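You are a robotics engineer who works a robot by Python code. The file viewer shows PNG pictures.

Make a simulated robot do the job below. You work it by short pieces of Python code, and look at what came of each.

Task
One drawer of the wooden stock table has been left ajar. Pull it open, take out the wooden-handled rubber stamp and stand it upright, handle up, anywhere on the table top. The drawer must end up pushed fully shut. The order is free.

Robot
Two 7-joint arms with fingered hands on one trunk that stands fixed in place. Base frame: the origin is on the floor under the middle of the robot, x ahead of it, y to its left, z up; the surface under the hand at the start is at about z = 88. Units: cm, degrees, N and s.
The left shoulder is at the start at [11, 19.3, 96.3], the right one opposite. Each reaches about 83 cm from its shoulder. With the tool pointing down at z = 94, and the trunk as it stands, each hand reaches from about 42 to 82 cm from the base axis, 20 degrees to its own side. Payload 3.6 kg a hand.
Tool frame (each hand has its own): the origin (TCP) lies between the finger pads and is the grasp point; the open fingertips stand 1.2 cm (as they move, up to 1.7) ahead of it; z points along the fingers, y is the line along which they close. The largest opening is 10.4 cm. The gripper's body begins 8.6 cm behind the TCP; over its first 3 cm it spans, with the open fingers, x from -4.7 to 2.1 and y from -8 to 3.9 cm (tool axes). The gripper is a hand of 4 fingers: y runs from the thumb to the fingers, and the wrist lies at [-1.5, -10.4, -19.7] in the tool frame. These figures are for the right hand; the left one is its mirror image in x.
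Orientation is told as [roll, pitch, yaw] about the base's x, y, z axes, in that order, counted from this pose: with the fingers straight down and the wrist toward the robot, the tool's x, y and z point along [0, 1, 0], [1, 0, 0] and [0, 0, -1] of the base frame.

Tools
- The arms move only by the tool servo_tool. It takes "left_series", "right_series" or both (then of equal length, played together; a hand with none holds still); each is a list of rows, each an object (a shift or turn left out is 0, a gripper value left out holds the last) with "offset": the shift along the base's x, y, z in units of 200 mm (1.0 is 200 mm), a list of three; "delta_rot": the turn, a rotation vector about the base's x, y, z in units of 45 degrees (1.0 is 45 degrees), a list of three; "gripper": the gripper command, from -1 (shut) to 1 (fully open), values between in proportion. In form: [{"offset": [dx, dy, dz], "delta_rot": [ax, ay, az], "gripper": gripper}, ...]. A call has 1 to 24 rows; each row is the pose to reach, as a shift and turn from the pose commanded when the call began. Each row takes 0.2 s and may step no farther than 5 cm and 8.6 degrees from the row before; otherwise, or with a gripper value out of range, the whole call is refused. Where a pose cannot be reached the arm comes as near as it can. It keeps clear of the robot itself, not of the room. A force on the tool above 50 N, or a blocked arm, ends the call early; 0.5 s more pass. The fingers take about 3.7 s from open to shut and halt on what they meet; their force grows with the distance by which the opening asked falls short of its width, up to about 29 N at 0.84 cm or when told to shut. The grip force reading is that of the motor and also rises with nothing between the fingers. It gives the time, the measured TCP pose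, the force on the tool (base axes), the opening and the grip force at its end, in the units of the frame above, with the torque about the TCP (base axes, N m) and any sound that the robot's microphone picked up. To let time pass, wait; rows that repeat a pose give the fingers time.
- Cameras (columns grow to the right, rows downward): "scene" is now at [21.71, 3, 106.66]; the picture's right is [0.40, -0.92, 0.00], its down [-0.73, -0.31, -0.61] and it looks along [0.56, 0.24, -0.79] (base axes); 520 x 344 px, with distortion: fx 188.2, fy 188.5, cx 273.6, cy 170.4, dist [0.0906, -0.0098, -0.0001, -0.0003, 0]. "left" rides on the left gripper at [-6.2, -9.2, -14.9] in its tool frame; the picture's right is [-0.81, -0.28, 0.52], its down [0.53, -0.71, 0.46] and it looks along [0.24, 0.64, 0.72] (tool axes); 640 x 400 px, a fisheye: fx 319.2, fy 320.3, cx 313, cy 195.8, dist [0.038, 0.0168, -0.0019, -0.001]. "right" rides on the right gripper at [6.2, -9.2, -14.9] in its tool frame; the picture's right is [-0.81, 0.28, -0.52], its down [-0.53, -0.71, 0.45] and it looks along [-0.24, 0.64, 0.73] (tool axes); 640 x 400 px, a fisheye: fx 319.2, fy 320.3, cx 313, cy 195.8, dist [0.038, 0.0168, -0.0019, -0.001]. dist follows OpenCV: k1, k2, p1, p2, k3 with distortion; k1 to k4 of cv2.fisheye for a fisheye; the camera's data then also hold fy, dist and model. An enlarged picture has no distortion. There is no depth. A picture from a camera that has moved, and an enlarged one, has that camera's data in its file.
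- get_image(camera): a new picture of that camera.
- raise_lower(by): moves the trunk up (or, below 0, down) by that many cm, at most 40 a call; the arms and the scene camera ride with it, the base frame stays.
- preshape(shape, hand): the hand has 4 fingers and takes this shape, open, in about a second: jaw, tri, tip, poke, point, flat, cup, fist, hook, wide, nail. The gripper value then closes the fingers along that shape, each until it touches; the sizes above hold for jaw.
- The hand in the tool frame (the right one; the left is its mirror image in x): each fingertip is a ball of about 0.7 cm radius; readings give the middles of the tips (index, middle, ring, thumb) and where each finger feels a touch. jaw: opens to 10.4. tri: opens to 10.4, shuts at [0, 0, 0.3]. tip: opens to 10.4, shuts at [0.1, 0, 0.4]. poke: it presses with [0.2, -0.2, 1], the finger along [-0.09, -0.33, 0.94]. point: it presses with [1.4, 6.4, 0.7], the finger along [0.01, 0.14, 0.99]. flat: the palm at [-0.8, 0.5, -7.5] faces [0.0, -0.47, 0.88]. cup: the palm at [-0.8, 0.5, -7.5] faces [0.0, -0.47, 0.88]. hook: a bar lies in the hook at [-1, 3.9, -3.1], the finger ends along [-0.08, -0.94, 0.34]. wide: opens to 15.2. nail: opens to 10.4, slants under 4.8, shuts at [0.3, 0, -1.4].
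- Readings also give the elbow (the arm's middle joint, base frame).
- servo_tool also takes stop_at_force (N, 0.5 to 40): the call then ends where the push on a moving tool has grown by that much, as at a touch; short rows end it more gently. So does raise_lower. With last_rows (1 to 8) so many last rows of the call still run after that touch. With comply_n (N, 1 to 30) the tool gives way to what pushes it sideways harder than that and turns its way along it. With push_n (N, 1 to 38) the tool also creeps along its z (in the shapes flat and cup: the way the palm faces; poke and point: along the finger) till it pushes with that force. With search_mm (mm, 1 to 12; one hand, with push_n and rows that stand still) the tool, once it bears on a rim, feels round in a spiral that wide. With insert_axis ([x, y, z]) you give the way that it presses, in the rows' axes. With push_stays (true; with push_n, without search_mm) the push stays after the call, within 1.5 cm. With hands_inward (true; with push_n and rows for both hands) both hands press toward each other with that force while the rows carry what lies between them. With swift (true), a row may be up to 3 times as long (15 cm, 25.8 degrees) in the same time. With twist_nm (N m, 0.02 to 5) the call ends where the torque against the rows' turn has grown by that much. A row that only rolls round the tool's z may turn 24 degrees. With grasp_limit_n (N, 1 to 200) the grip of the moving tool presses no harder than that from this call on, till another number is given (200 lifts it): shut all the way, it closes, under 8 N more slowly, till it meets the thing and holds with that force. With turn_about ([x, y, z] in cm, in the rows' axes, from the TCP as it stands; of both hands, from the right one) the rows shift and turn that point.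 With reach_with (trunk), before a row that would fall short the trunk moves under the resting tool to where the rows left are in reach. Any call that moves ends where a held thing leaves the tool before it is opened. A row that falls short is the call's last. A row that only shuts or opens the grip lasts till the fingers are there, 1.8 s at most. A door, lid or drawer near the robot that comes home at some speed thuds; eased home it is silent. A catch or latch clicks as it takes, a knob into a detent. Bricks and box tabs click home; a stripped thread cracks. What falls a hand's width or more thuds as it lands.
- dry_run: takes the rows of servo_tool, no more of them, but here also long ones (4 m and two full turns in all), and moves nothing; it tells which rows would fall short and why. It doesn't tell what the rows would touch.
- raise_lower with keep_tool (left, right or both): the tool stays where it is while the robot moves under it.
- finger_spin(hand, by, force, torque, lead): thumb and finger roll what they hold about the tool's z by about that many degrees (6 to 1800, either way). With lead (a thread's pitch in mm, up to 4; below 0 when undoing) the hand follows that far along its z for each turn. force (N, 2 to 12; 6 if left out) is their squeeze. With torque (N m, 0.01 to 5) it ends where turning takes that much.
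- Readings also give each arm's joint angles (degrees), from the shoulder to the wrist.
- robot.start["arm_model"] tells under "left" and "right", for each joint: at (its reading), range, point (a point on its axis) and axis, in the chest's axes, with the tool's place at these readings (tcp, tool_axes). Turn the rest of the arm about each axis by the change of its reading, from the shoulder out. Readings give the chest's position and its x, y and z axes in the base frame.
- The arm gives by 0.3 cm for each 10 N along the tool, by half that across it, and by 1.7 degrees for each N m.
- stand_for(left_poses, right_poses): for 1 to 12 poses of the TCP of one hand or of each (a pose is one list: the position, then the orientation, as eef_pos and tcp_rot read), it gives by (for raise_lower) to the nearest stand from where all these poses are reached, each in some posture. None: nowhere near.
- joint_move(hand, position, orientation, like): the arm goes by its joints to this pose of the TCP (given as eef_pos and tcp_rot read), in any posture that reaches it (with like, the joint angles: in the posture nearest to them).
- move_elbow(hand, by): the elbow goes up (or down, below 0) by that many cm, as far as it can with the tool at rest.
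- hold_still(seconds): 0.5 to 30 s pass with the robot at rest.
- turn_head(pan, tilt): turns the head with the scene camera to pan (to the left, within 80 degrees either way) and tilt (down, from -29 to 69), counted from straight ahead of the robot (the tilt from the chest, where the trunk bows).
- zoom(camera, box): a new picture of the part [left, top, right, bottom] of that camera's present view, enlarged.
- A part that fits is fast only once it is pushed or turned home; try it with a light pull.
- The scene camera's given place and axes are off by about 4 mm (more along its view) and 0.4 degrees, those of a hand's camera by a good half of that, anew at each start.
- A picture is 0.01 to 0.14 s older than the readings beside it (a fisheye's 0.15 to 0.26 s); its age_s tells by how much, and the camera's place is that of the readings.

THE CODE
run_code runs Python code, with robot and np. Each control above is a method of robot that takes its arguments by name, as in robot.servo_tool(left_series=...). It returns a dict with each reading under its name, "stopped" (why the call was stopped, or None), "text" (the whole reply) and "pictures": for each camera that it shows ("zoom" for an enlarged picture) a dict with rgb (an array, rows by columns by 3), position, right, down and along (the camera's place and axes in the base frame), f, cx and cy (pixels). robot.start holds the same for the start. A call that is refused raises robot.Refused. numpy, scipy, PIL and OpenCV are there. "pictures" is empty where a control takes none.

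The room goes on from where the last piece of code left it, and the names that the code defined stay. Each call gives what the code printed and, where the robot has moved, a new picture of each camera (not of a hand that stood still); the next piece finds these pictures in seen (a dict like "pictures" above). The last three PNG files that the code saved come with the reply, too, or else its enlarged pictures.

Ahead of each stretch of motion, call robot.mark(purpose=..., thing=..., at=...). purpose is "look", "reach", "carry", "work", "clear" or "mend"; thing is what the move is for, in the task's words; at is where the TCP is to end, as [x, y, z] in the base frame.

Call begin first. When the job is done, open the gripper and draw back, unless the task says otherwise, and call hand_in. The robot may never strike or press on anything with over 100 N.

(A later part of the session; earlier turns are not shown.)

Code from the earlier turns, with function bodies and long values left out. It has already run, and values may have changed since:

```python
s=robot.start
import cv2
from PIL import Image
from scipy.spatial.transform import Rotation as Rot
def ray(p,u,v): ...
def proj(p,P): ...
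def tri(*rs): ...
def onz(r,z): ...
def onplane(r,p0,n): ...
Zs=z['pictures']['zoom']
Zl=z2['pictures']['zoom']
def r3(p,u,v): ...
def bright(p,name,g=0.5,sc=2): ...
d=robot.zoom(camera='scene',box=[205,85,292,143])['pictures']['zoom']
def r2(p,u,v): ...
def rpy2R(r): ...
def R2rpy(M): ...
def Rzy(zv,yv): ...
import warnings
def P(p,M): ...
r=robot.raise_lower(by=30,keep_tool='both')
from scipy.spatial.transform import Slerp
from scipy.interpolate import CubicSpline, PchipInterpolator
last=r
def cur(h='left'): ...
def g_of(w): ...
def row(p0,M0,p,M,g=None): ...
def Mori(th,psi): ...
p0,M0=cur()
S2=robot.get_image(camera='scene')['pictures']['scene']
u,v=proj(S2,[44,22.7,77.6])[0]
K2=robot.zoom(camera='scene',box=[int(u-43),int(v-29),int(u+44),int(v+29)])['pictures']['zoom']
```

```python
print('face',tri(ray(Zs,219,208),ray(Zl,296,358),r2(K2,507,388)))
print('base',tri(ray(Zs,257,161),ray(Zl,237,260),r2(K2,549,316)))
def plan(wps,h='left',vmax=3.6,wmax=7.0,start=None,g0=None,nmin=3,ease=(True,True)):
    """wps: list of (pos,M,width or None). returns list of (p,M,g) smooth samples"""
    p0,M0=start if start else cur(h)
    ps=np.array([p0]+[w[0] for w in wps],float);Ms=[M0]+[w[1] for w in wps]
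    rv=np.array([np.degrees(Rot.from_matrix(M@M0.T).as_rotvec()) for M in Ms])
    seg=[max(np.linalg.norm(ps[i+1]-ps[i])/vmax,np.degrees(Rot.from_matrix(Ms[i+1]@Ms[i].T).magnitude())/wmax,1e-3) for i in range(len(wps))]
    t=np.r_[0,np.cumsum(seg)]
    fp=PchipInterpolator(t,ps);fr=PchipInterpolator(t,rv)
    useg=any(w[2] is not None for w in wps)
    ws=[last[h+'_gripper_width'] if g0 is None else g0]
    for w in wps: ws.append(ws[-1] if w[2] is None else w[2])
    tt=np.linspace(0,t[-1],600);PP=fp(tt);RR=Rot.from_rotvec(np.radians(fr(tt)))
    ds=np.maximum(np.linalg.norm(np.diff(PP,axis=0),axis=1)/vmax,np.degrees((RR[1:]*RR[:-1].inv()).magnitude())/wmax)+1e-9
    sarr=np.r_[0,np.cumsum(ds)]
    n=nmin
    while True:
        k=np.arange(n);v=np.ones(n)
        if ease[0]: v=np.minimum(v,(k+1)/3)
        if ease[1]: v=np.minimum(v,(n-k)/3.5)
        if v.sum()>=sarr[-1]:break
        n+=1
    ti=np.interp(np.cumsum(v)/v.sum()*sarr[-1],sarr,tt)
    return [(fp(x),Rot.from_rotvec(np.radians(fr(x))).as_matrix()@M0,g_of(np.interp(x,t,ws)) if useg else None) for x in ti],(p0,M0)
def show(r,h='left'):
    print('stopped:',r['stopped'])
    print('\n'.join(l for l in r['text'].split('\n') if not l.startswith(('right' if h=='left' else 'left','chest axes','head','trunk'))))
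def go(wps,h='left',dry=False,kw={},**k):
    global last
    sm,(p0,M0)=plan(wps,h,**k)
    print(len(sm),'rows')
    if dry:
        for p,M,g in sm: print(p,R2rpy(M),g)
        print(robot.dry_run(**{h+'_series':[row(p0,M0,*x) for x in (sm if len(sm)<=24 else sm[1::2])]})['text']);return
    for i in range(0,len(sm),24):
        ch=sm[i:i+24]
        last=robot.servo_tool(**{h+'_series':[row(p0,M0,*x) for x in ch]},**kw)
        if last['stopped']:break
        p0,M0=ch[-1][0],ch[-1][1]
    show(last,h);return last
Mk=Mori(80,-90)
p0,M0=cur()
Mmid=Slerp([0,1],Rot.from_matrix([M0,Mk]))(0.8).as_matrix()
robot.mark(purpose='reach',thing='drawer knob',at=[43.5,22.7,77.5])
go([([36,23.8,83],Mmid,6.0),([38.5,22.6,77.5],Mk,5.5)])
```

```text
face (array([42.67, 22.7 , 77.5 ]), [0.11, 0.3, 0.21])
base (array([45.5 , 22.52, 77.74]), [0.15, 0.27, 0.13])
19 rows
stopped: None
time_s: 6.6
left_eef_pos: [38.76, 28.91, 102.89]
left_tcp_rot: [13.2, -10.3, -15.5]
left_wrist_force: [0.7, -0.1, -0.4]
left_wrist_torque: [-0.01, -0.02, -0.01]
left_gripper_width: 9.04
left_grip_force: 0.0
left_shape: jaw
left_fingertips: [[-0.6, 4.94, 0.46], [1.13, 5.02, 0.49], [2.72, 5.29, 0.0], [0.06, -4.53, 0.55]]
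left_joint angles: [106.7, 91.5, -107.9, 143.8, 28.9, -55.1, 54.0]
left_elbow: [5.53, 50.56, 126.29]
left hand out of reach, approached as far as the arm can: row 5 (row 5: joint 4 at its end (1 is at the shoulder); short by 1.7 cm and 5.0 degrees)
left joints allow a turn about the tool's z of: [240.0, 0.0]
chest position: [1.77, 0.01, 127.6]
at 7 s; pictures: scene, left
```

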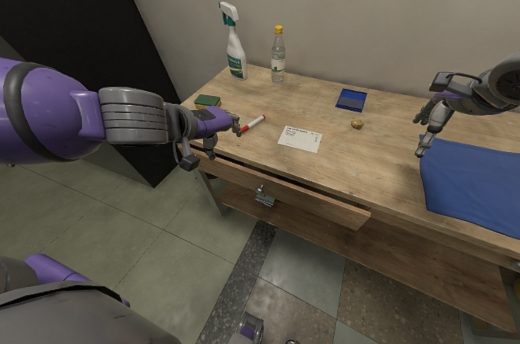

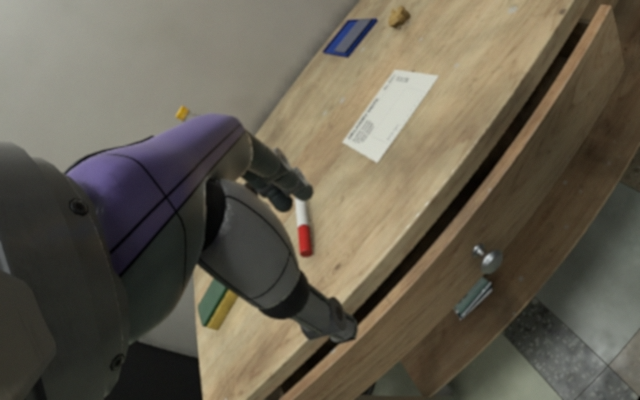

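```python
p0,M0=cur()
sl=Slerp([0,1],Rot.from_matrix([M0,Mk]))
wp=[([38.5,27,95],sl(0.18).as_matrix(),8.0),([38,23.8,83],sl(0.75).as_matrix(),6.0),([38.5,22.6,77.5],Mk,5.5)]
go(wp,dry=True)
```

```text
16 rows
[ 38.72  28.64 101.76] [ 14.64 -11.07 -17.12] 0.7131274359757878
[38.65 28.1  99.5 ] [ 17.64 -12.52 -20.48] 0.6618588334821403
[38.55 27.33 96.31] [ 22.57 -14.43 -25.96] 0.5808048115952544
[38.46 26.74 93.98] [ 27.74 -15.88 -31.67] 0.5147474649988959
[38.37 26.23 92.07] [ 33.06 -16.81 -37.52] 0.46531885319594
[38.28 25.78 90.42] [ 38.47 -17.22 -43.46] 0.41589024139298436
[38.2  25.37 88.95] [ 43.9  -17.08 -49.42] 0.3664616295900285
[38.13 24.99 87.59] [ 49.27 -16.41 -55.32] 0.3170330177870726
[38.07 24.63 86.27] [ 54.52 -15.22 -61.11] 0.2676044059841167
[38.02 24.27 84.92] [ 59.59 -13.54 -66.72] 0.2181757941811604
[38.   23.91 83.47] [ 64.42 -11.39 -72.12] 0.16874718237820474
[38.03 23.54 81.89] [ 69.    -8.81 -77.28] 0.1341654313817382
[38.16 23.18 80.28] [ 73.3   -5.85 -82.18] 0.1059911226540533
[38.32 22.89 78.9 ] [ 76.75  -3.04 -86.18] 0.08184171517318028
[38.44 22.7  77.97] [ 78.94  -1.04 -88.75] 0.0657421101859319
[38.5 22.6 77.5] [ 80.   0. -90.] 0.05769230769230771
every row is in reach
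left fingertips at the last pose, as now bent (base frame): [[39.0, 17.5, 76.8], [39.2, 17.4, 78.5], [39.0, 17.2, 80.2], [39.1, 27.1, 77.5]]
at 7 s; pictures: scene
```

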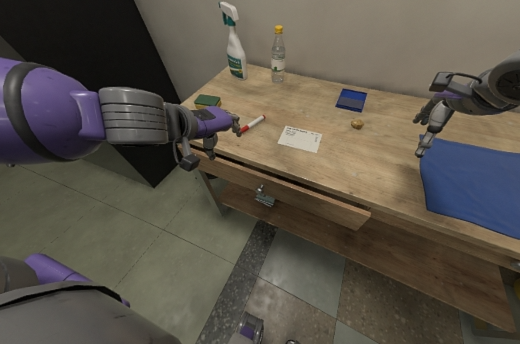

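```python
go(wp)
L2=robot.get_image(camera='left')['pictures']['left']
def zoom_at(cam,Pt,half=54):
    p=robot.get_image(camera=cam)['pictures'][cam]
    u,v=proj(p,Pt)[0];H,W=p['rgb'].shape[:2]
    hv=half if cam!='scene' else half*2/3
    u=np.clip(u,half,W-half);v=np.clip(v,hv,H-hv)
    return robot.zoom(camera=cam,box=[int(u-half),int(v-hv),int(u+half),int(v+hv)])['pictures']['zoom']
K3=zoom_at('left',[43,22.6,77.6],70)
```

```text
16 rows
stopped: None
time_s: 10.3
left_eef_pos: [38.5, 22.46, 77.42]
left_tcp_rot: [80.4, 0.0, -89.9]
left_wrist_force: [-0.6, -0.1, -0.1]
left_wrist_torque: [-0.01, 0.01, 0.05]
left_gripper_width: 5.61
left_grip_force: 0.1
left_shape: jaw
left_fingertips: [[-0.57, 3.42, 0.38], [1.14, 3.5, 0.4], [2.71, 3.61, -0.01], [0.04, -3.58, 0.35]]
left_joint angles: [56.2, 51.1, -122.3, 81.2, -99.7, -65.2, 77.7]
left_elbow: [16.21, 41.84, 109.51]
left joints allow a turn about the tool's z of: [180.0, -100.0]
chest position: [1.75, 0.01, 127.6]
at 10 s; pictures: scene, left, 058_zoom.png
```

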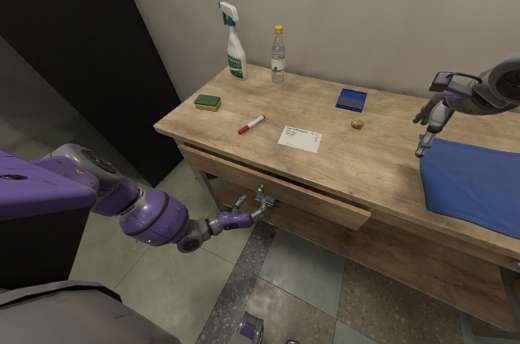

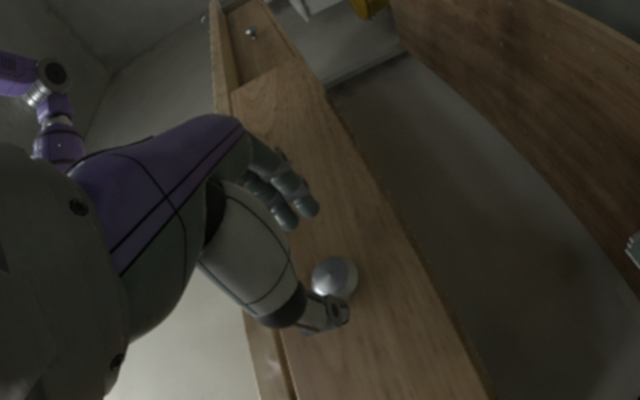

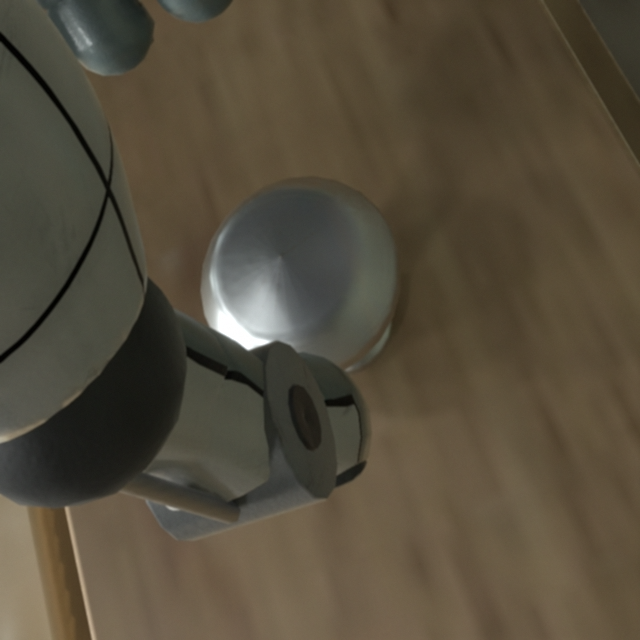

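```python
print('face',tri(ray(Zs,219,208),ray(Zl,296,358),r2(K2,507,388),ray(K3,279,259)))
print('face L only',tri(ray(Zl,296,358),ray(K3,279,259)))
a_,b_=onplane(ray(K3,201,280),[43.3,0,0],[1,0,0]),onplane(ray(K3,400,275),[43.3,0,0],[1,0,0]);print(a_,b_,np.linalg.norm(a_-b_))
K4=zoom_at('scene',[41,22.6,77.6],44)
def tips(h='left'):
    p,M=cur(h);return np.array(last[h+'_fingertips'])@M.T+p
def overlay(p,pts,name,g=0.7,sc=2):
    im=(255*(p['rgb']/255.)**g).astype(np.uint8);im=cv2.resize(im,None,fx=sc,fy=sc,interpolation=cv2.INTER_CUBIC)
    for u,v in proj(p,pts): cv2.circle(im,(int((u+.5)*sc),int((v+.5)*sc)),3,(255,0,0),-1)
    Image.fromarray(im).save(name)
overlay(K4,np.r_[tips(),[[42.67,22.7,77.5]]],'k4.png')
print(tips())
```

```text
face (array([42.45, 22.47, 77.81]), [0.1, 0.45, 0.17, 0.4])
face L only (array([42.23, 22.57, 77.72]), [0.38, 0.38])
[43.3  21.34 79.38] [43.3  22.79 76.14] 3.5504447245045454
[[38.79 19.04 76.79]
 [39.09 18.96 78.48]
 [38.95 18.85 80.09]
 [38.85 26.04 77.4 ]]
at 10 s; pictures: k4.png
```

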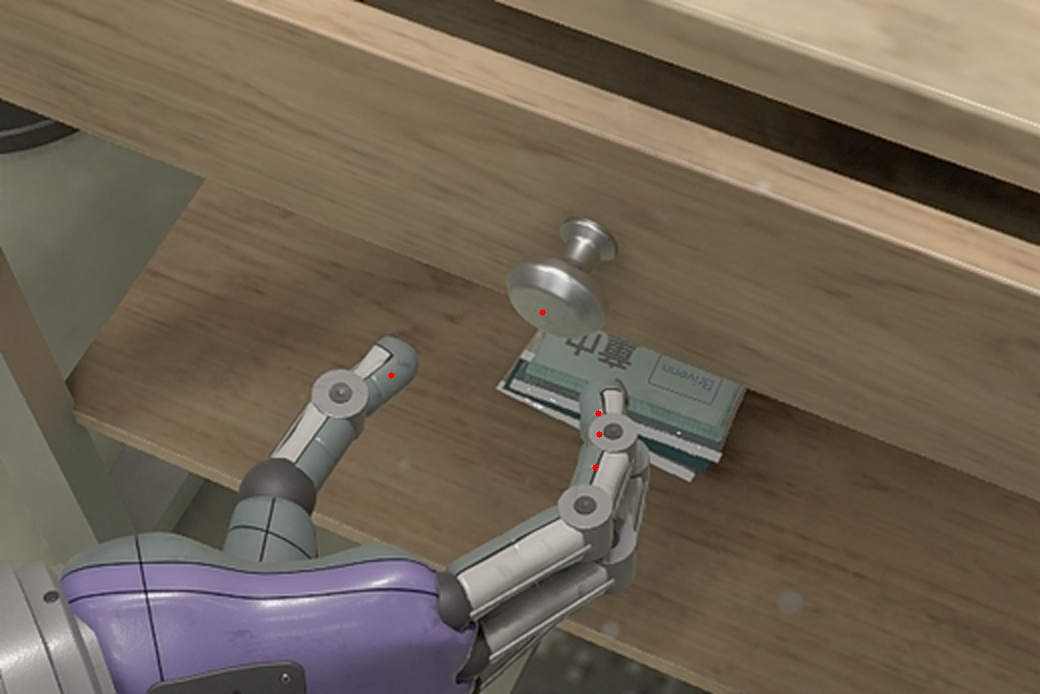

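```python
robot.mark(purpose='reach',thing='drawer knob',at=[43.5,22.5,77.55])
go([([43.5,22.5,77.55],Mk,4.8)],vmax=1.2,kw=dict(stop_at_force=4))
last=robot.servo_tool(left_series=[{'gripper':-1}],grasp_limit_n=25)
show(last)
K5=zoom_at('scene',[43,22.6,77.6],44)
K6=zoom_at('left',[43,22.6,77.6],90)
```

```text
7 rows
stopped: None
time_s: 12.8
left_eef_pos: [43.49, 22.62, 77.54]
left_tcp_rot: [79.8, 0.3, -89.9]
left_wrist_force: [-0.6, 0.9, 0.6]
left_wrist_torque: [0.01, 0.01, -0.01]
left_gripper_width: 4.84
left_grip_force: 0.1
left_shape: jaw
left_fingertips: [[-0.62, 3.08, 0.44], [1.09, 3.07, 0.38], [2.69, 3.22, 0.0], [0.01, -3.15, 0.33]]
left_joint angles: [60.0, 48.8, -120.7, 76.3, -99.7, -60.3, 83.4]
left_elbow: [17.96, 41.16, 109.39]
left joints allow a turn about the tool's z of: [250.0, -90.0]
chest position: [1.76, 0.01, 127.6]
stopped: None
time_s: 15.3
left_eef_pos: [43.91, 22.75, 77.63]
left_tcp_rot: [79.8, 0.5, -89.5]
left_wrist_force: [7.8, 1.8, -0.7]
left_mean force: [2.15, -0.68, 0.22]
left_wrist_torque: [0.06, 0.0, 0.06]
left_gripper_width: 1.55
left_grip_force: 24.8
left_shape: jaw
left_fingertips: [[-0.54, 2.03, 0.37], [1.17, 0.73, 0.28], [2.6, 0.87, 0.0], [0.01, -1.53, 0.31]]
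left_touch: [[-0.66, 1.96, -0.31], [1.09, 1.34, -0.41], -, [-0.11, -1.34, -0.51]]
left_joint angles: [60.2, 48.7, -120.6, 76.0, -99.4, -60.1, 83.5]
left_elbow: [18.05, 40.92, 109.57]
left joints allow a turn about the tool's z of: [250.0, -90.0]
chest position: [1.83, 0.03, 127.6]
at 15 s; pictures: scene, left, 065_zoom.png, 067_zoom.png
```

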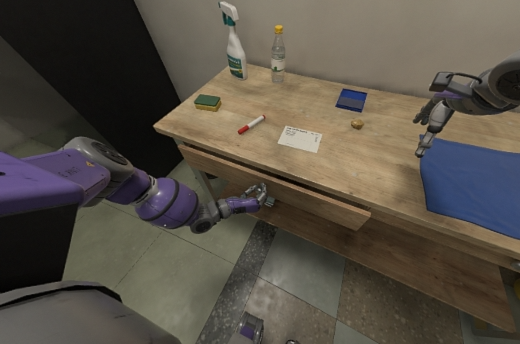

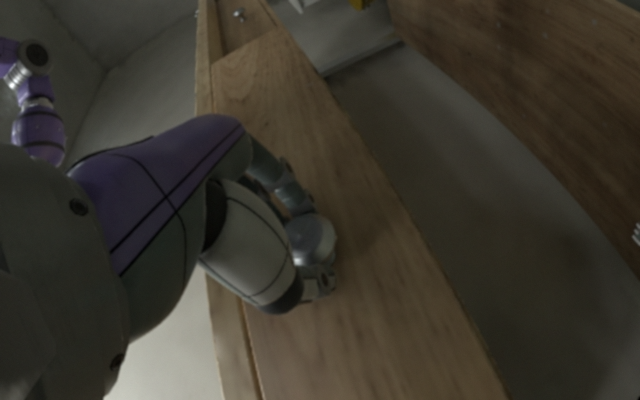

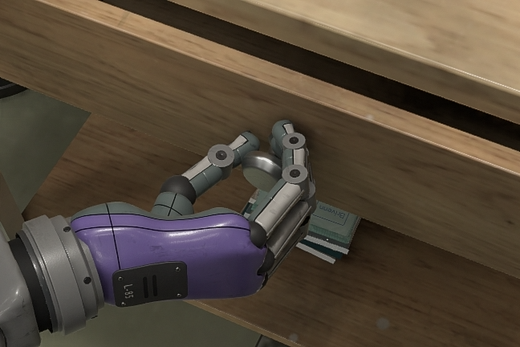

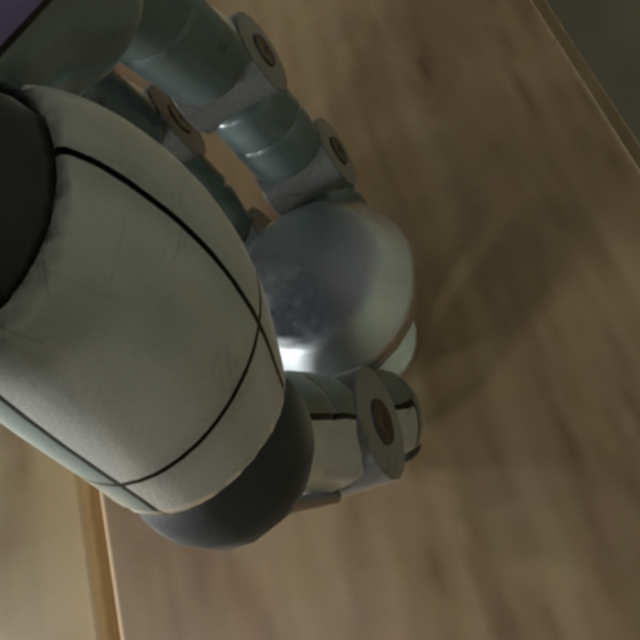

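```python
robot.mark(purpose='work',thing='drawer',at=[24,22.6,77.55])
go([([24,22.62,77.55],Mk,None)],start=(np.array([43.5,22.5,77.55]),Mk),vmax=1.0,kw=dict(stop_at_force=25,comply_n=8))
D1=zoom_at('scene',[40,28,77],44)
bright(D1,'d1.png',0.7)
D1w=zoom_at('scene',[38,22,77],140)
bright(D1w,'d1w.png',0.7)
```

```text
22 rows
stopped: None
time_s: 23.6
left_eef_pos: [25.05, 22.71, 77.81]
left_tcp_rot: [80.2, 0.2, -89.3]
left_wrist_force: [16.1, 1.6, 0.5]
left_wrist_torque: [0.01, 0.03, 0.11]
left_gripper_width: 1.48
left_grip_force: 24.6
left_shape: jaw
left_fingertips: [[-0.69, 1.98, 0.42], [1.22, 0.73, 0.41], [2.67, 0.8, -0.01], [-0.04, -1.55, 0.15]]
left_touch: [[-0.64, 1.99, -0.31], [0.94, 1.54, -0.55], -, [-0.16, -1.36, -0.34]]
left_joint angles: [41.3, 56.8, -121.8, 90.3, -104.6, -75.5, 65.5]
left_elbow: [10.36, 43.91, 108.93]
left joints allow a turn about the tool's z of: [220.0, -110.0]
chest position: [1.9, 0.01, 127.66]
at 24 s; pictures: scene, left, d1.png, d1w.png
```

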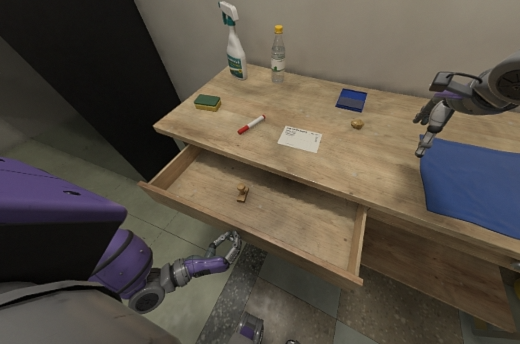

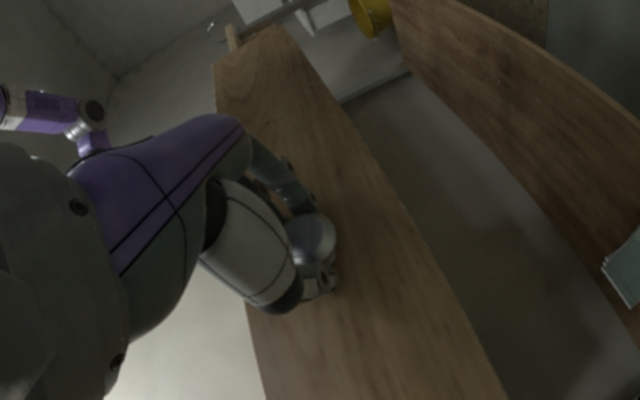

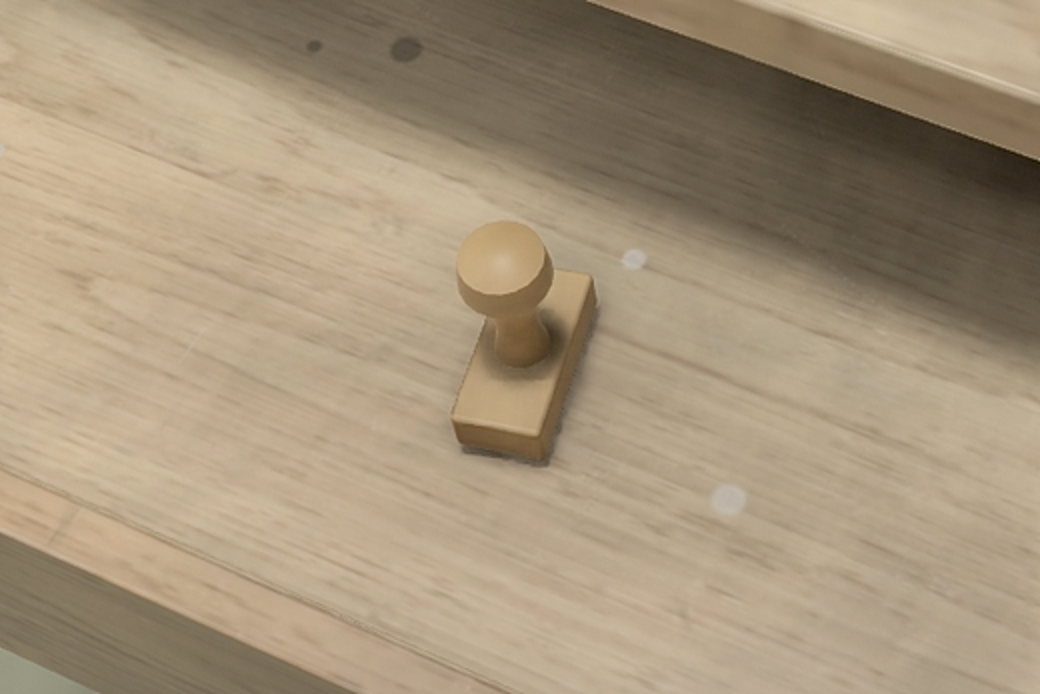

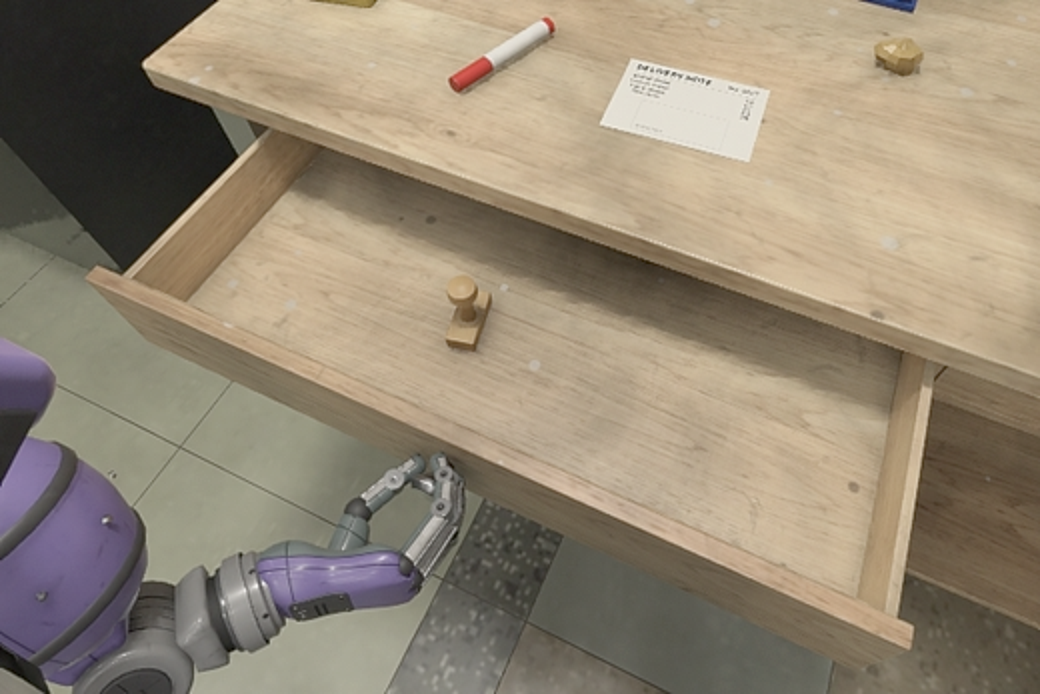

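```python
print('corner now',onz(r2(D1w,912,648),84.1),onz(r2(D1w,87,277),84.1))
print('corner before',onz(ray(S2,368.5,216.5),84.1))
# mark on the top edge seen in K2 (225,60) and D1 (63,528)
m0=onz(r2(K2,225,60),84.1);m1=onz(r2(D1,63,528),84.1);print(m0,m1,m1-m0)
sh=np.array([(m1-m0)[0],0.1,0])
def shf(r): return r[0]+sh,r[1]
print('near right top corner',tri(shf(r2(d,489,373)),r2(D1,539,434)))
print('neck base near',tri(shf(r2(d,455,302)),r2(D1,526,366)))
for zz in (75,75.5,76):
    c=[onz(r2(D1,*q),zz) for q in ((452,419),(540,434),(591,274))]
    print(zz,c,(c[0]+c[2])/2,np.linalg.norm(c[0]-c[1]),np.linalg.norm(c[2]-c[1]),np.degrees(np.arctan2(*(c[2]-c[1])[1::-1])))
    ctr=(c[0]+c[2])/2
    ax=(ctr,np.array([0,0,1.]))
    print('  head centre',tri(ax,r2(D1,505,272)),'top ring',tri(ax,r2(D1,502,258)),'foot',tri((c[1],ax[1]),r2(D1,547,465)))
    print('  head w',np.linalg.norm(onz(r2(D1,457,275),zz+4.5)-onz(r2(D1,553,268),zz+4.5)))
print('floor/right wall',[ (onz(r2(D1w,858,590),zz)) for zz in (73,74)], onz(r2(D1w,885,611),82.5))
```

```text
corner now [ 26.49 -13.91  84.1 ] [26.91 58.68 84.1 ]
corner before [ 45.14 -13.47  84.1 ]
[46.48 33.55 84.1 ] [27.35 33.55 84.1 ] [-19.14  -0.     0.  ]
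near right top corner (array([38.7 , 26.78, 74.9 ]), [0.01, 0.01])
neck base near (array([40.57, 28.45, 75.07]), [0.18, 0.18])
75 [array([38.03, 29.54, 75.  ]), array([38.68, 26.7 , 75.  ]), array([44.64, 28.03, 75.  ])] [41.34 28.79 75.  ] 2.915512267220036 6.110273484244336 12.620049889615634
  head centre (array([41.34, 28.78, 79.43]), [0.01, 0.01]) top ring (array([41.35, 28.77, 80.22]), [0.02, 0.02]) foot (array([38.66, 26.71, 72.91]), [0.02, 0.02])
  head w 2.971471699001223
75.5 [array([37.83, 29.33, 75.5 ]), array([38.46, 26.51, 75.5 ]), array([44.38, 27.83, 75.5 ])] [41.1  28.58 75.5 ] 2.892479305715691 6.06200145482227 12.620049889615695
  head centre (array([41.11, 28.58, 79.89]), [0.01, 0.01]) top ring (array([41.11, 28.57, 80.68]), [0.02, 0.02]) foot (array([38.45, 26.52, 73.43]), [0.02, 0.02])
  head w 2.946199784568485
76 [array([37.62, 29.12, 76.  ]), array([38.25, 26.32, 76.  ]), array([44.12, 27.64, 76.  ])] [40.87 28.38 76.  ] 2.869446344211352 6.013729425400211 12.620049889615677
  head centre (array([40.87, 28.37, 80.36]), [0.01, 0.01]) top ring (array([40.88, 28.37, 81.14]), [0.02, 0.02]) foot (array([38.24, 26.33, 73.95]), [0.02, 0.02])
  head w 2.9209278701357566
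floor/right wall [array([ 32.01, -12.69,  73.  ]), array([ 31.7 , -12.45,  74.  ])] [ 28.48 -12.37  82.5 ]
at 24 s; pictures: none, as the robot has not moved
```

```python
st=(np.array([24,22.62,77.55]),Mk)
for th,psi in ((10,-80),(10,-65),(5,-75)):
    Ms=Mori(th,psi);sl=Slerp([0,1],Rot.from_matrix([Mk,Ms]));f=lambda x:sl(x).as_matrix()
    Mp=Rot.from_euler('z',25,degrees=True).as_matrix()@Ms
    seq=[([20.5,22.7,78.5],f(0.03)),([21,23.5,85],f(.25)),([23,24.5,89],f(.45)),([29,26.5,91],f(.75)),([35,28,89.5],f(.95)),([39.5,28.7,85],Ms),([40.7,28.7,79],Ms),([40,28.7,85],Ms),([39.5,28.7,93],Ms),([42,28.7,99],Ms),([50,30,99.5],Mp),([54,31,97],Mp),([54,31,94],Mp),([53,31,101],Mp)]
    print(th,psi,robot.dry_run(left_series=[row(*st,p,M) for p,M in seq])['text'])
S3=robot.get_image(camera='scene')['pictures']['scene']
for nm,q in (('marker near',(452,88)),('marker far',(550,26)),('note BL',(600,126)),('note BR',(750,160)),('edge',(500,195)),('sponge',(375,5))): print(nm,onz(r2(D1w,*q),88.4))
```

```text
10 -80 every row is in reach
left fingertips at the last pose, as now bent (base frame): [[53.7, 29.0, 100.6], [54.5, 31.1, 100.9], [55.7, 31.9, 101.5], [52.3, 32.2, 100.8]]
10 -65 every row is in reach
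left fingertips at the last pose, as now bent (base frame): [[54.2, 29.2, 100.7], [54.5, 31.5, 100.9], [55.4, 32.5, 101.5], [52.0, 32.0, 100.8]]
5 -75 every row is in reach
left fingertips at the last pose, as now bent (base frame): [[53.9, 29.0, 100.7], [54.5, 31.2, 100.8], [55.7, 32.1, 101.3], [52.2, 32.1, 100.8]]
marker near [58.05 38.03 88.4 ]
marker far [71.31 33.12 88.4 ]
note BL [58.98 21.93 88.4 ]
note BR [60.4  7.2 88.4]
edge [47.23 26.85 88.4 ]
sponge [66.86 53.21 88.4 ]
at 24 s; pictures: scene
```

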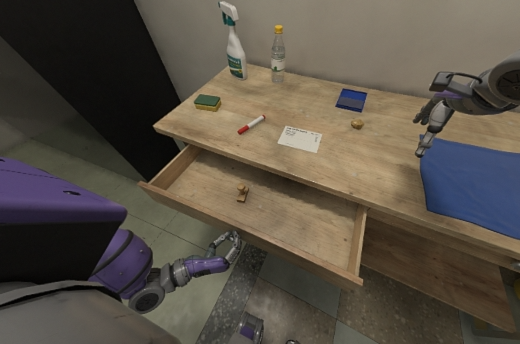

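```python
def check(wps,h='left',**k):
    sm,(p0,M0)=plan(wps,h,**k)
    t=robot.dry_run(**{h+'_series':[row(p0,M0,*x) for x in (sm if len(sm)<=24 else sm[1::2])]})['text']
    ok=t.startswith('every row is in reach')
    if not ok:print(t)
    return ok
robot.mark(purpose='clear',thing='drawer knob',at=[20.5,22.7,78.5])
last=robot.servo_tool(left_series=[{'gripper':g_of(5.2)}]);show(last)
Ms=Mori(10,-80);sl=Slerp([0,1],Rot.from_matrix([Mk,Ms]));f=lambda x:sl(x).as_matrix()
wp=[([21,22.7,78.2],f(0.02),None),([21,23.5,85],f(.25),None),([23,24.5,89],f(.45),None),([29,26.5,91],f(.75),None),([35,28,89.5],f(.95),None),([39.7,28.6,84.5],Ms,None)]
if last['left_gripper_width']>4.5 and check(wp):
    robot.mark(purpose='reach',thing='rubber stamp',at=[40.7,28.6,79.1])
    go(wp)
    E1=zoom_at('left',[41,28.7,78],80)
    E2=zoom_at('scene',[40,28.7,81],44)
    overlay(E2,tips(),'e2.png');bright(E1,'e1.png',0.7,1)
```

```text
stopped: None
time_s: 26.2
left_eef_pos: [25.05, 22.68, 77.67]
left_tcp_rot: [80.3, 0.4, -89.4]
left_wrist_force: [-3.5, -2.1, -0.1]
left_mean force: [-0.27, -0.21, -0.28]
left_wrist_torque: [-0.01, -0.06, -0.08]
left_gripper_width: 5.44
left_grip_force: 0.1
left_shape: jaw
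left_fingertips: [[-0.58, 3.45, 0.46], [1.15, 3.5, 0.43], [2.75, 3.55, -0.01], [0.12, -3.42, 0.34]]
left_touch: [-, [1.53, 3.51, 1.22], -, -]
left_joint angles: [41.1, 56.7, -121.6, 90.2, -104.7, -75.4, 65.5]
left_elbow: [10.36, 43.91, 108.93]
left joints allow a turn about the tool's z of: [220.0, -110.0]
chest position: [1.72, -0.06, 127.57]
left hand would fall short: row 14, 15 (row 14: joint 2, 7 at its end (1 is at the shoulder); short by 0.9 cm and 1.0 degrees; another posture of the arm reaches the last pose; with reach_with the robot looks for a place from which the rows are in reach)
left fingertips at the last pose, as now bent (base frame): [[38.8, 25.1, 84.1], [40.5, 25.3, 84.4], [42.0, 25.6, 85.0], [38.3, 31.9, 84.0]]
at 26 s; pictures: scene, left
```

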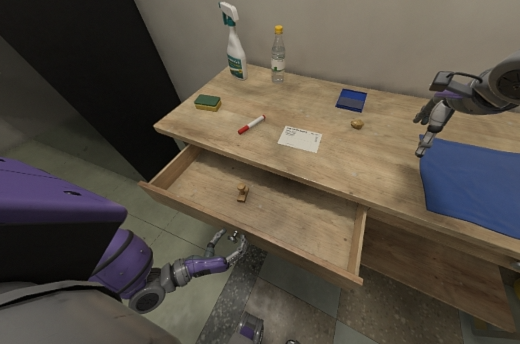

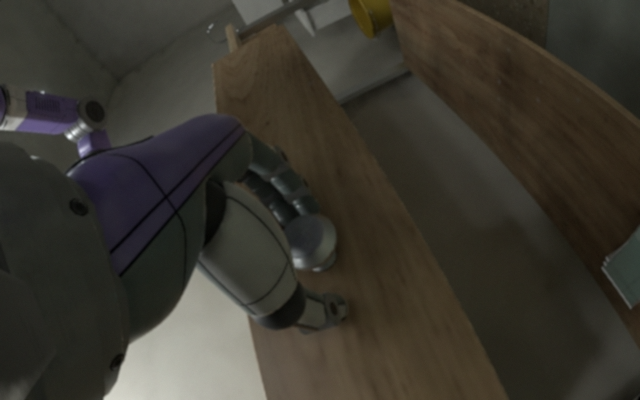

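```python
AM=s['arm_model']['left']
def fk(q,full=False):
    T=np.eye(4);pts=[];axs=[]
    for i in range(7):
        a=np.array(AM['axis'][i]);a=a/np.linalg.norm(a);p=np.array(AM['point'][i])
        pts.append(T[:3,:3]@p+T[:3,3]);axs.append(T[:3,:3]@a)
        Ri=Rot.from_rotvec(a*np.radians(q[i]-AM['at'][i])).as_matrix()
        Ti=np.eye(4);Ti[:3,:3]=Ri;Ti[:3,3]=p-Ri@p;T=T@Ti
    C=np.array(last['chest axes']).T;c=np.array(last['chest position'])
    p=C@(T[:3,:3]@np.array(AM['tcp'])+T[:3,3])+c;M=C@T[:3,:3]@np.array(AM['tool_axes']).T
    if full:return p,M,np.array(pts)@C.T+c,np.array(axs)@C.T
    return p,M
rng=np.array(AM['range'])
def ik(q,p,M):
    q=np.array(q,float)
    for it in range(40):
        pc,Mc,pts,axs=fk(q,True)
        e=np.r_[(p-pc)/30,Rot.from_matrix(M@Mc.T).as_rotvec()]
        if np.linalg.norm(e)<1e-3:break
        J=np.r_[np.cross(axs,pc-pts).T/30,axs.T]
        q=np.clip(q+np.degrees(J.T@np.linalg.solve(J@J.T+1e-3*np.eye(6),e)),rng[:,0],rng[:,1])
    return q,np.linalg.norm(e)
print(fk(last['left_joint angles'])[0])
cands={}
for th,psi in ((10,-80),(20,-80),(20,-90),(25,-70),(10,-65),(15,-50),(15,-30),(10,0)):
    Ms=Mori(th,psi);sl=Slerp([0,1],Rot.from_matrix([Mk,Ms]));f=lambda x:sl(x).as_matrix()
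    wp=[([21.5,22.7,78.2],f(0.02),None),([21.5,23.5,84],f(.12),None),([24,24.5,88.5],f(.25),None),([30,26.5,90.5],f(.5),None),([36,28,89.5],f(.8),None),([39.7,28.6,84.5],Ms,None)]
    cands[th,psi]=wp
    print(th,psi,check(wp))
    q=last['left_joint angles']
    for p,M,g in plan(wp)[0]: q,e=ik(q,p,M)
    print('  pre',np.round(q),round(e,3))
    for w in ([40.7,28.7,79],[40,28.7,88],[41,28.7,98],[49,28.7,99],[57,29,94.5]):
        q,e=ik(q,np.array(w),Ms);print('  ',w,np.round(q),round(e,3))
```

```text
[24.97 22.58 77.75]
left hand would fall short: row 15 (row 15: joint 2, 7 at its end (1 is at the shoulder); short by 0.6 cm and 1.0 degrees; another posture of the arm reaches the last pose; with reach_with the robot looks for a place from which the rows are in reach)
left fingertips at the last pose, as now bent (base frame): [[38.8, 25.1, 84.1], [40.5, 25.3, 84.4], [42.0, 25.6, 85.0], [38.3, 31.9, 84.0]]
10 -80 False
  pre [ 60.  72. -77.  96. -65.  37.  94.] 0.0
   [40.7, 28.7, 79] [ 56.  65. -77.  85. -61.  36.  85.] 0.0
   [40, 28.7, 88] [ 65.  75. -78. 100. -66.  40.  98.] 0.0
   [41, 28.7, 98] [ 76.  80. -73. 107. -66.  51. 109.] 0.0
   [49, 28.7, 99] [ 81.  67. -71.  89. -67.  60. 107.] 0.001
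   [57, 29, 94.5] [ 82.  49. -71.  59. -66.  65.  94.] 0.0
20 -80 True
  pre [ -58.  123.   13.  101. -129.  -21.  172.] 0.001
   [40.7, 28.7, 79] [ -66.  136.   10.   90. -109.  -33.  160.] 0.154
   [40, 28.7, 88] [ -47.  133.   -2.  105. -114.  -29.  165.] 0.0
   [41, 28.7, 98] [ -28.  147.  -18.  113. -111.  -40.  172.] 0.021
   [49, 28.7, 99] [ -36.  147.  -15.   98. -112.  -46.  172.] 0.211
   [57, 29, 94.5] [ -52.  147.  -12.   75. -112.  -51.  172.] 0.441
20 -90 True
  pre [ -56.  131.    7.   99. -132.  -26.  172.] 0.001
   [40.7, 28.7, 79] [ -66.  138.    9.   88. -121.  -33.  165.] 0.124
   [40, 28.7, 88] [ -47.  136.   -2.  103. -125.  -30.  170.] 0.0
   [41, 28.7, 98] [ -29.  147.  -18.  111. -121.  -41.  172.] 0.054
   [49, 28.7, 99] [ -37.  147.  -15.   95. -119.  -49.  172.] 0.227
   [57, 29, 94.5] [ -53.  147.  -13.   72. -118.  -55.  172.] 0.453
25 -70 True
  pre [ 102.   74. -137.  105. -138.  -11.  172.] 0.001
   [40.7, 28.7, 79] [  84.   67. -126.   93. -132.  -16.  166.] 0.0
   [40, 28.7, 88] [ 126.   76. -147.  112. -141.   -8.  172.] 0.426
   [41, 28.7, 98] [ 120.   90. -128.  119.  -69.   23.  108.] 0.0
   [49, 28.7, 99] [ 119.   75. -125.  103.  -52.   23.   98.] 0.0
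   [57, 29, 94.5] [ 104.   60. -116.   79.  -29.   26.   76.] 0.0
10 -65 True
  pre [ 65.  75. -87. 101. -66.  22. 108.] 0.0
   [40.7, 28.7, 79] [ 59.  68. -84.  90. -57.  21.  95.] 0.0
   [40, 28.7, 88] [ 74.  79. -91. 105. -69.  25. 113.] 0.0
   [41, 28.7, 98] [ 86.  85. -88. 113. -72.  38. 126.] 0.0
   [49, 28.7, 99] [ 89.  72. -85.  96. -68.  45. 123.] 0.001
   [57, 29, 94.5] [ 86.  55. -83.  69. -62.  48. 109.] 0.0
15 -50 True
  pre [  83.   77. -114.  108.  -11.   -2.   63.] 0.0
   [40.7, 28.7, 79] [ 57.  70. -89.  96. -18.   2.  64.] 0.0
   [40, 28.7, 88] [ 111.   78. -140.  112.   -1.   -2.   58.] 0.0
   [41, 28.7, 98] [ 49.  89. -55. 121. -94.  23. 154.] 0.0
   [49, 28.7, 99] [ 56.  74. -49. 106. -92.  38. 147.] 0.0
   [57, 29, 94.5] [ 61.  57. -50.  82. -90.  43. 133.] 0.0
15 -30 True
  pre [  72.   78. -105.  113.  -26.  -19.   90.] 0.001
   [40.7, 28.7, 79] [ 62.  70. -99. 102. -42. -18. 105.] 0.0
   [40, 28.7, 88] [  82.   82. -111.  118.  -12.  -19.   79.] 0.0
   [41, 28.7, 98] [ 109.   91. -119.  128.   39.  -24.   33.] 0.0
   [49, 28.7, 99] [ 112.   78. -117.  114.   52.  -22.   28.] 0.0
   [57, 29, 94.5] [ 110.   61. -124.   91.   58.  -10.   27.] 0.0
10 0 True
  pre [  68.   74. -101.  120.   -8.  -46.   99.] 0.001
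   [40.7, 28.7, 79] [  63.   67. -102.  108.  -16.  -43.  106.] 0.0
   [40, 28.7, 88] [  74.   78. -102.  125.   -2.  -47.   94.] 0.0
   [41, 28.7, 98] [ 87.  86. -97. 135.  22. -51.  76.] 0.0
   [49, 28.7, 99] [ 91.  75. -93. 120.  33. -50.  68.] 0.0
   [57, 29, 94.5] [ 90.  61. -95.  98.  35. -41.  65.] 0.0
at 26 s; pictures: scene
```

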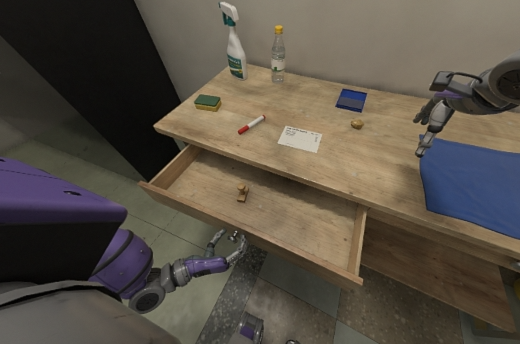

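```python
pk=np.array([38.5,22.46,77.42]);Mq=rpy2R([80.4,0,-89.9])
for nm,q,xt in (('tip',(605,400),2.7),('DIP',(612,432),3.5),('DIP out',(636,440),3.0),('PIP',(585,505),3.8),('PIP out',(610,520),3.3),('MCP',(455,595),3.5),('mid/idx DIP out',(650,470),1),('mid PIP out',(638,550),1),('idx PIP out',(633,580),-0.8),('thumb IP',(339,393),0.8),('thumb MCP',(277,487),0)):
    Pp=onplane(r2(K4,q[0]-6,q[1]+15),pk+Mq[:,0]*xt,Mq[:,0]);print(nm,Mq.T@(Pp-pk))
print([onz(r2(D1,q[0]-6,q[1]+15),88.3) for q in ((735,0),(1035,97))])
print([onz(r2(D1,505-6,272+15),zz) for zz in (79,79.5,80)])
Ms=Mori(8,-5);sl=Slerp([0,1],Rot.from_matrix([Mk,Ms]));f=lambda x:sl(x).as_matrix()
wp=[([21.5,22.7,78.2],f(0.02),5.3),([21,23.5,84],f(.15),5.3),([23.5,24.5,88.5],f(.32),5.3),([29,26.5,90.5],f(.58),5.2),([35,28,89.5],f(.85),5.0),([39.5,28.6,84],Ms,4.8)]
print(check(wp))
ft=np.array(last['left_fingertips'])
for p,M,g in plan(wp)[0]:
    T=ft@M.T+p;print(p,'tips x',T[:,0].min().round(1),T[:,0].max().round(1),'zmin',T[:,2].min().round(1),'cam',p+M@[-6.2,-9.2,-14.9])
```

```text
tip [ 2.7   3.66 -0.06]
DIP [ 3.5   4.56 -1.54]
DIP out [ 3.    5.16 -1.16]
PIP [ 3.8   5.02 -4.28]
PIP out [ 3.3   5.72 -4.11]
MCP [ 3.5   3.06 -8.13]
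mid/idx DIP out [ 1.    5.43 -0.6 ]
mid PIP out [ 1.    6.26 -3.25]
idx PIP out [-0.8   6.12 -3.13]
thumb IP [ 0.8  -4.2  -1.98]
thumb MCP [ 0.   -4.45 -5.23]
[array([47.12, 23.26, 88.3 ]), array([47.3 , 14.07, 88.3 ])]
[array([41.  , 28.86, 79.  ]), array([40.75, 28.64, 79.5 ]), array([40.51, 28.43, 80.  ])]
True
[23.9  22.68 77.71] tips x 24.2 24.6 zmin 77.1 cam [ 8.05 31.71 74.19]
[21.64 22.7  78.1 ] tips x 21.9 22.4 zmin 77.5 cam [ 5.66 31.52 74.68]
[21.11 23.03 80.9 ] tips x 21.2 22.1 zmin 80.5 cam [ 4.38 30.55 77.96]
[21.   23.45 83.7 ] tips x 20.8 22.4 zmin 83.2 cam [ 3.61 29.53 81.37]
[21.4  23.81 85.79] tips x 20.9 23.2 zmin 85.1 cam [ 3.5  28.51 84.2 ]
[22.5  24.17 87.54] tips x 21.7 24.7 zmin 86.7 cam [ 4.24 27.51 86.82]
[23.67 24.57 88.62] tips x 22.6 26.2 zmin 87.6 cam [ 5.21 26.58 88.89]
[24.88 25.04 89.35] tips x 23.5 27.7 zmin 88.2 cam [ 6.37 25.8  90.69]
[26.23 25.55 89.95] tips x 24.6 29.4 zmin 88.7 cam [ 7.82 25.13 92.45]
[27.64 26.06 90.35] tips x 25.7 31.0 zmin 89.0 cam [ 9.5  24.56 94.07]
[29.03 26.51 90.5 ] tips x 26.9 32.6 zmin 89.1 cam [11.31 24.03 95.49]
[30.36 26.9  90.44] tips x 28.0 34.1 zmin 89.1 cam [13.2  23.57 96.73]
[31.69 27.27 90.28] tips x 29.1 35.5 zmin 88.9 cam [15.23 23.22 97.88]
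[33.06 27.61 90.  ] tips x 30.2 37.0 zmin 88.7 cam [17.43 22.99 98.92]
[34.56 27.92 89.62] tips x 31.6 38.5 zmin 88.4 cam [19.88 22.88 99.83]
[36.25 28.2  88.6 ] tips x 33.1 40.1 zmin 87.5 cam [ 22.62  22.9  100.05]
[37.87 28.42 86.46] tips x 34.6 41.7 zmin 85.5 cam [25.21 23.02 98.94]
[38.95 28.54 84.82] tips x 35.7 42.7 zmin 84.0 cam [26.94 23.15 97.92]
[39.5 28.6 84. ] tips x 36.2 43.2 zmin 83.2 cam [27.82 23.23 97.4 ]
at 26 s; pictures: scene
```

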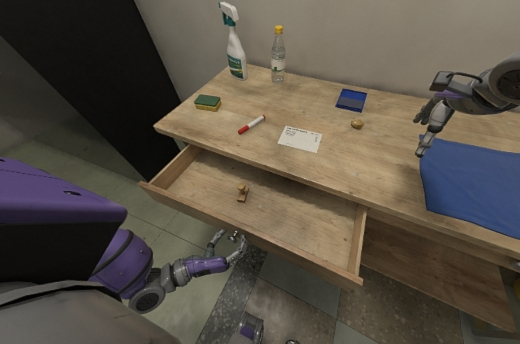

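```python
Ms=Mori(14,-5);sl=Slerp([0,1],Rot.from_matrix([Mk,Ms]));f=lambda x:sl(x).as_matrix()
wp=[([21.7,22.7,78.2],f(0.02),5.4),([21,23.5,84],f(.15),5.4),([23.5,24.5,88.2],f(.32),5.4),([29,26.5,90],f(.58),5.3),([34.5,28,89],f(.85),5.0),([39.4,28.5,83.7],Ms,4.8)]
if check(wp):
    robot.mark(purpose='reach',thing='rubber stamp',at=[40.8,28.5,79.3])
    go(wp)
    E1=zoom_at('left',[41,28.7,78],80)
    E2=zoom_at('scene',[40,28.7,81],44)
    overlay(E2,tips(),'e2.png');overlay(E1,tips(),'e1.png',0.7,2)
```

```text
18 rows
stopped: None
time_s: 30.2
left_eef_pos: [38.61, 28.37, 83.72]
left_tcp_rot: [0.7, -14.6, -5.0]
left_wrist_force: [0.4, 0.2, -0.1]
left_wrist_torque: [0.01, 0.01, 0.01]
left_gripper_width: 4.85
left_grip_force: 0.0
left_shape: jaw
left_fingertips: [[-0.57, 3.05, 0.41], [1.1, 3.12, 0.4], [2.75, 3.18, -0.06], [-0.14, -3.23, 0.34]]
left_joint angles: [64.4, 75.5, -102.7, 119.3, -23.8, -43.4, 106.5]
left_elbow: [11.14, 48.64, 119.91]
left joints allow a turn about the tool's z of: [300.0, -120.0]
chest position: [1.74, -0.03, 127.62]
at 30 s; pictures: scene, left, e2.png, e1.png
```

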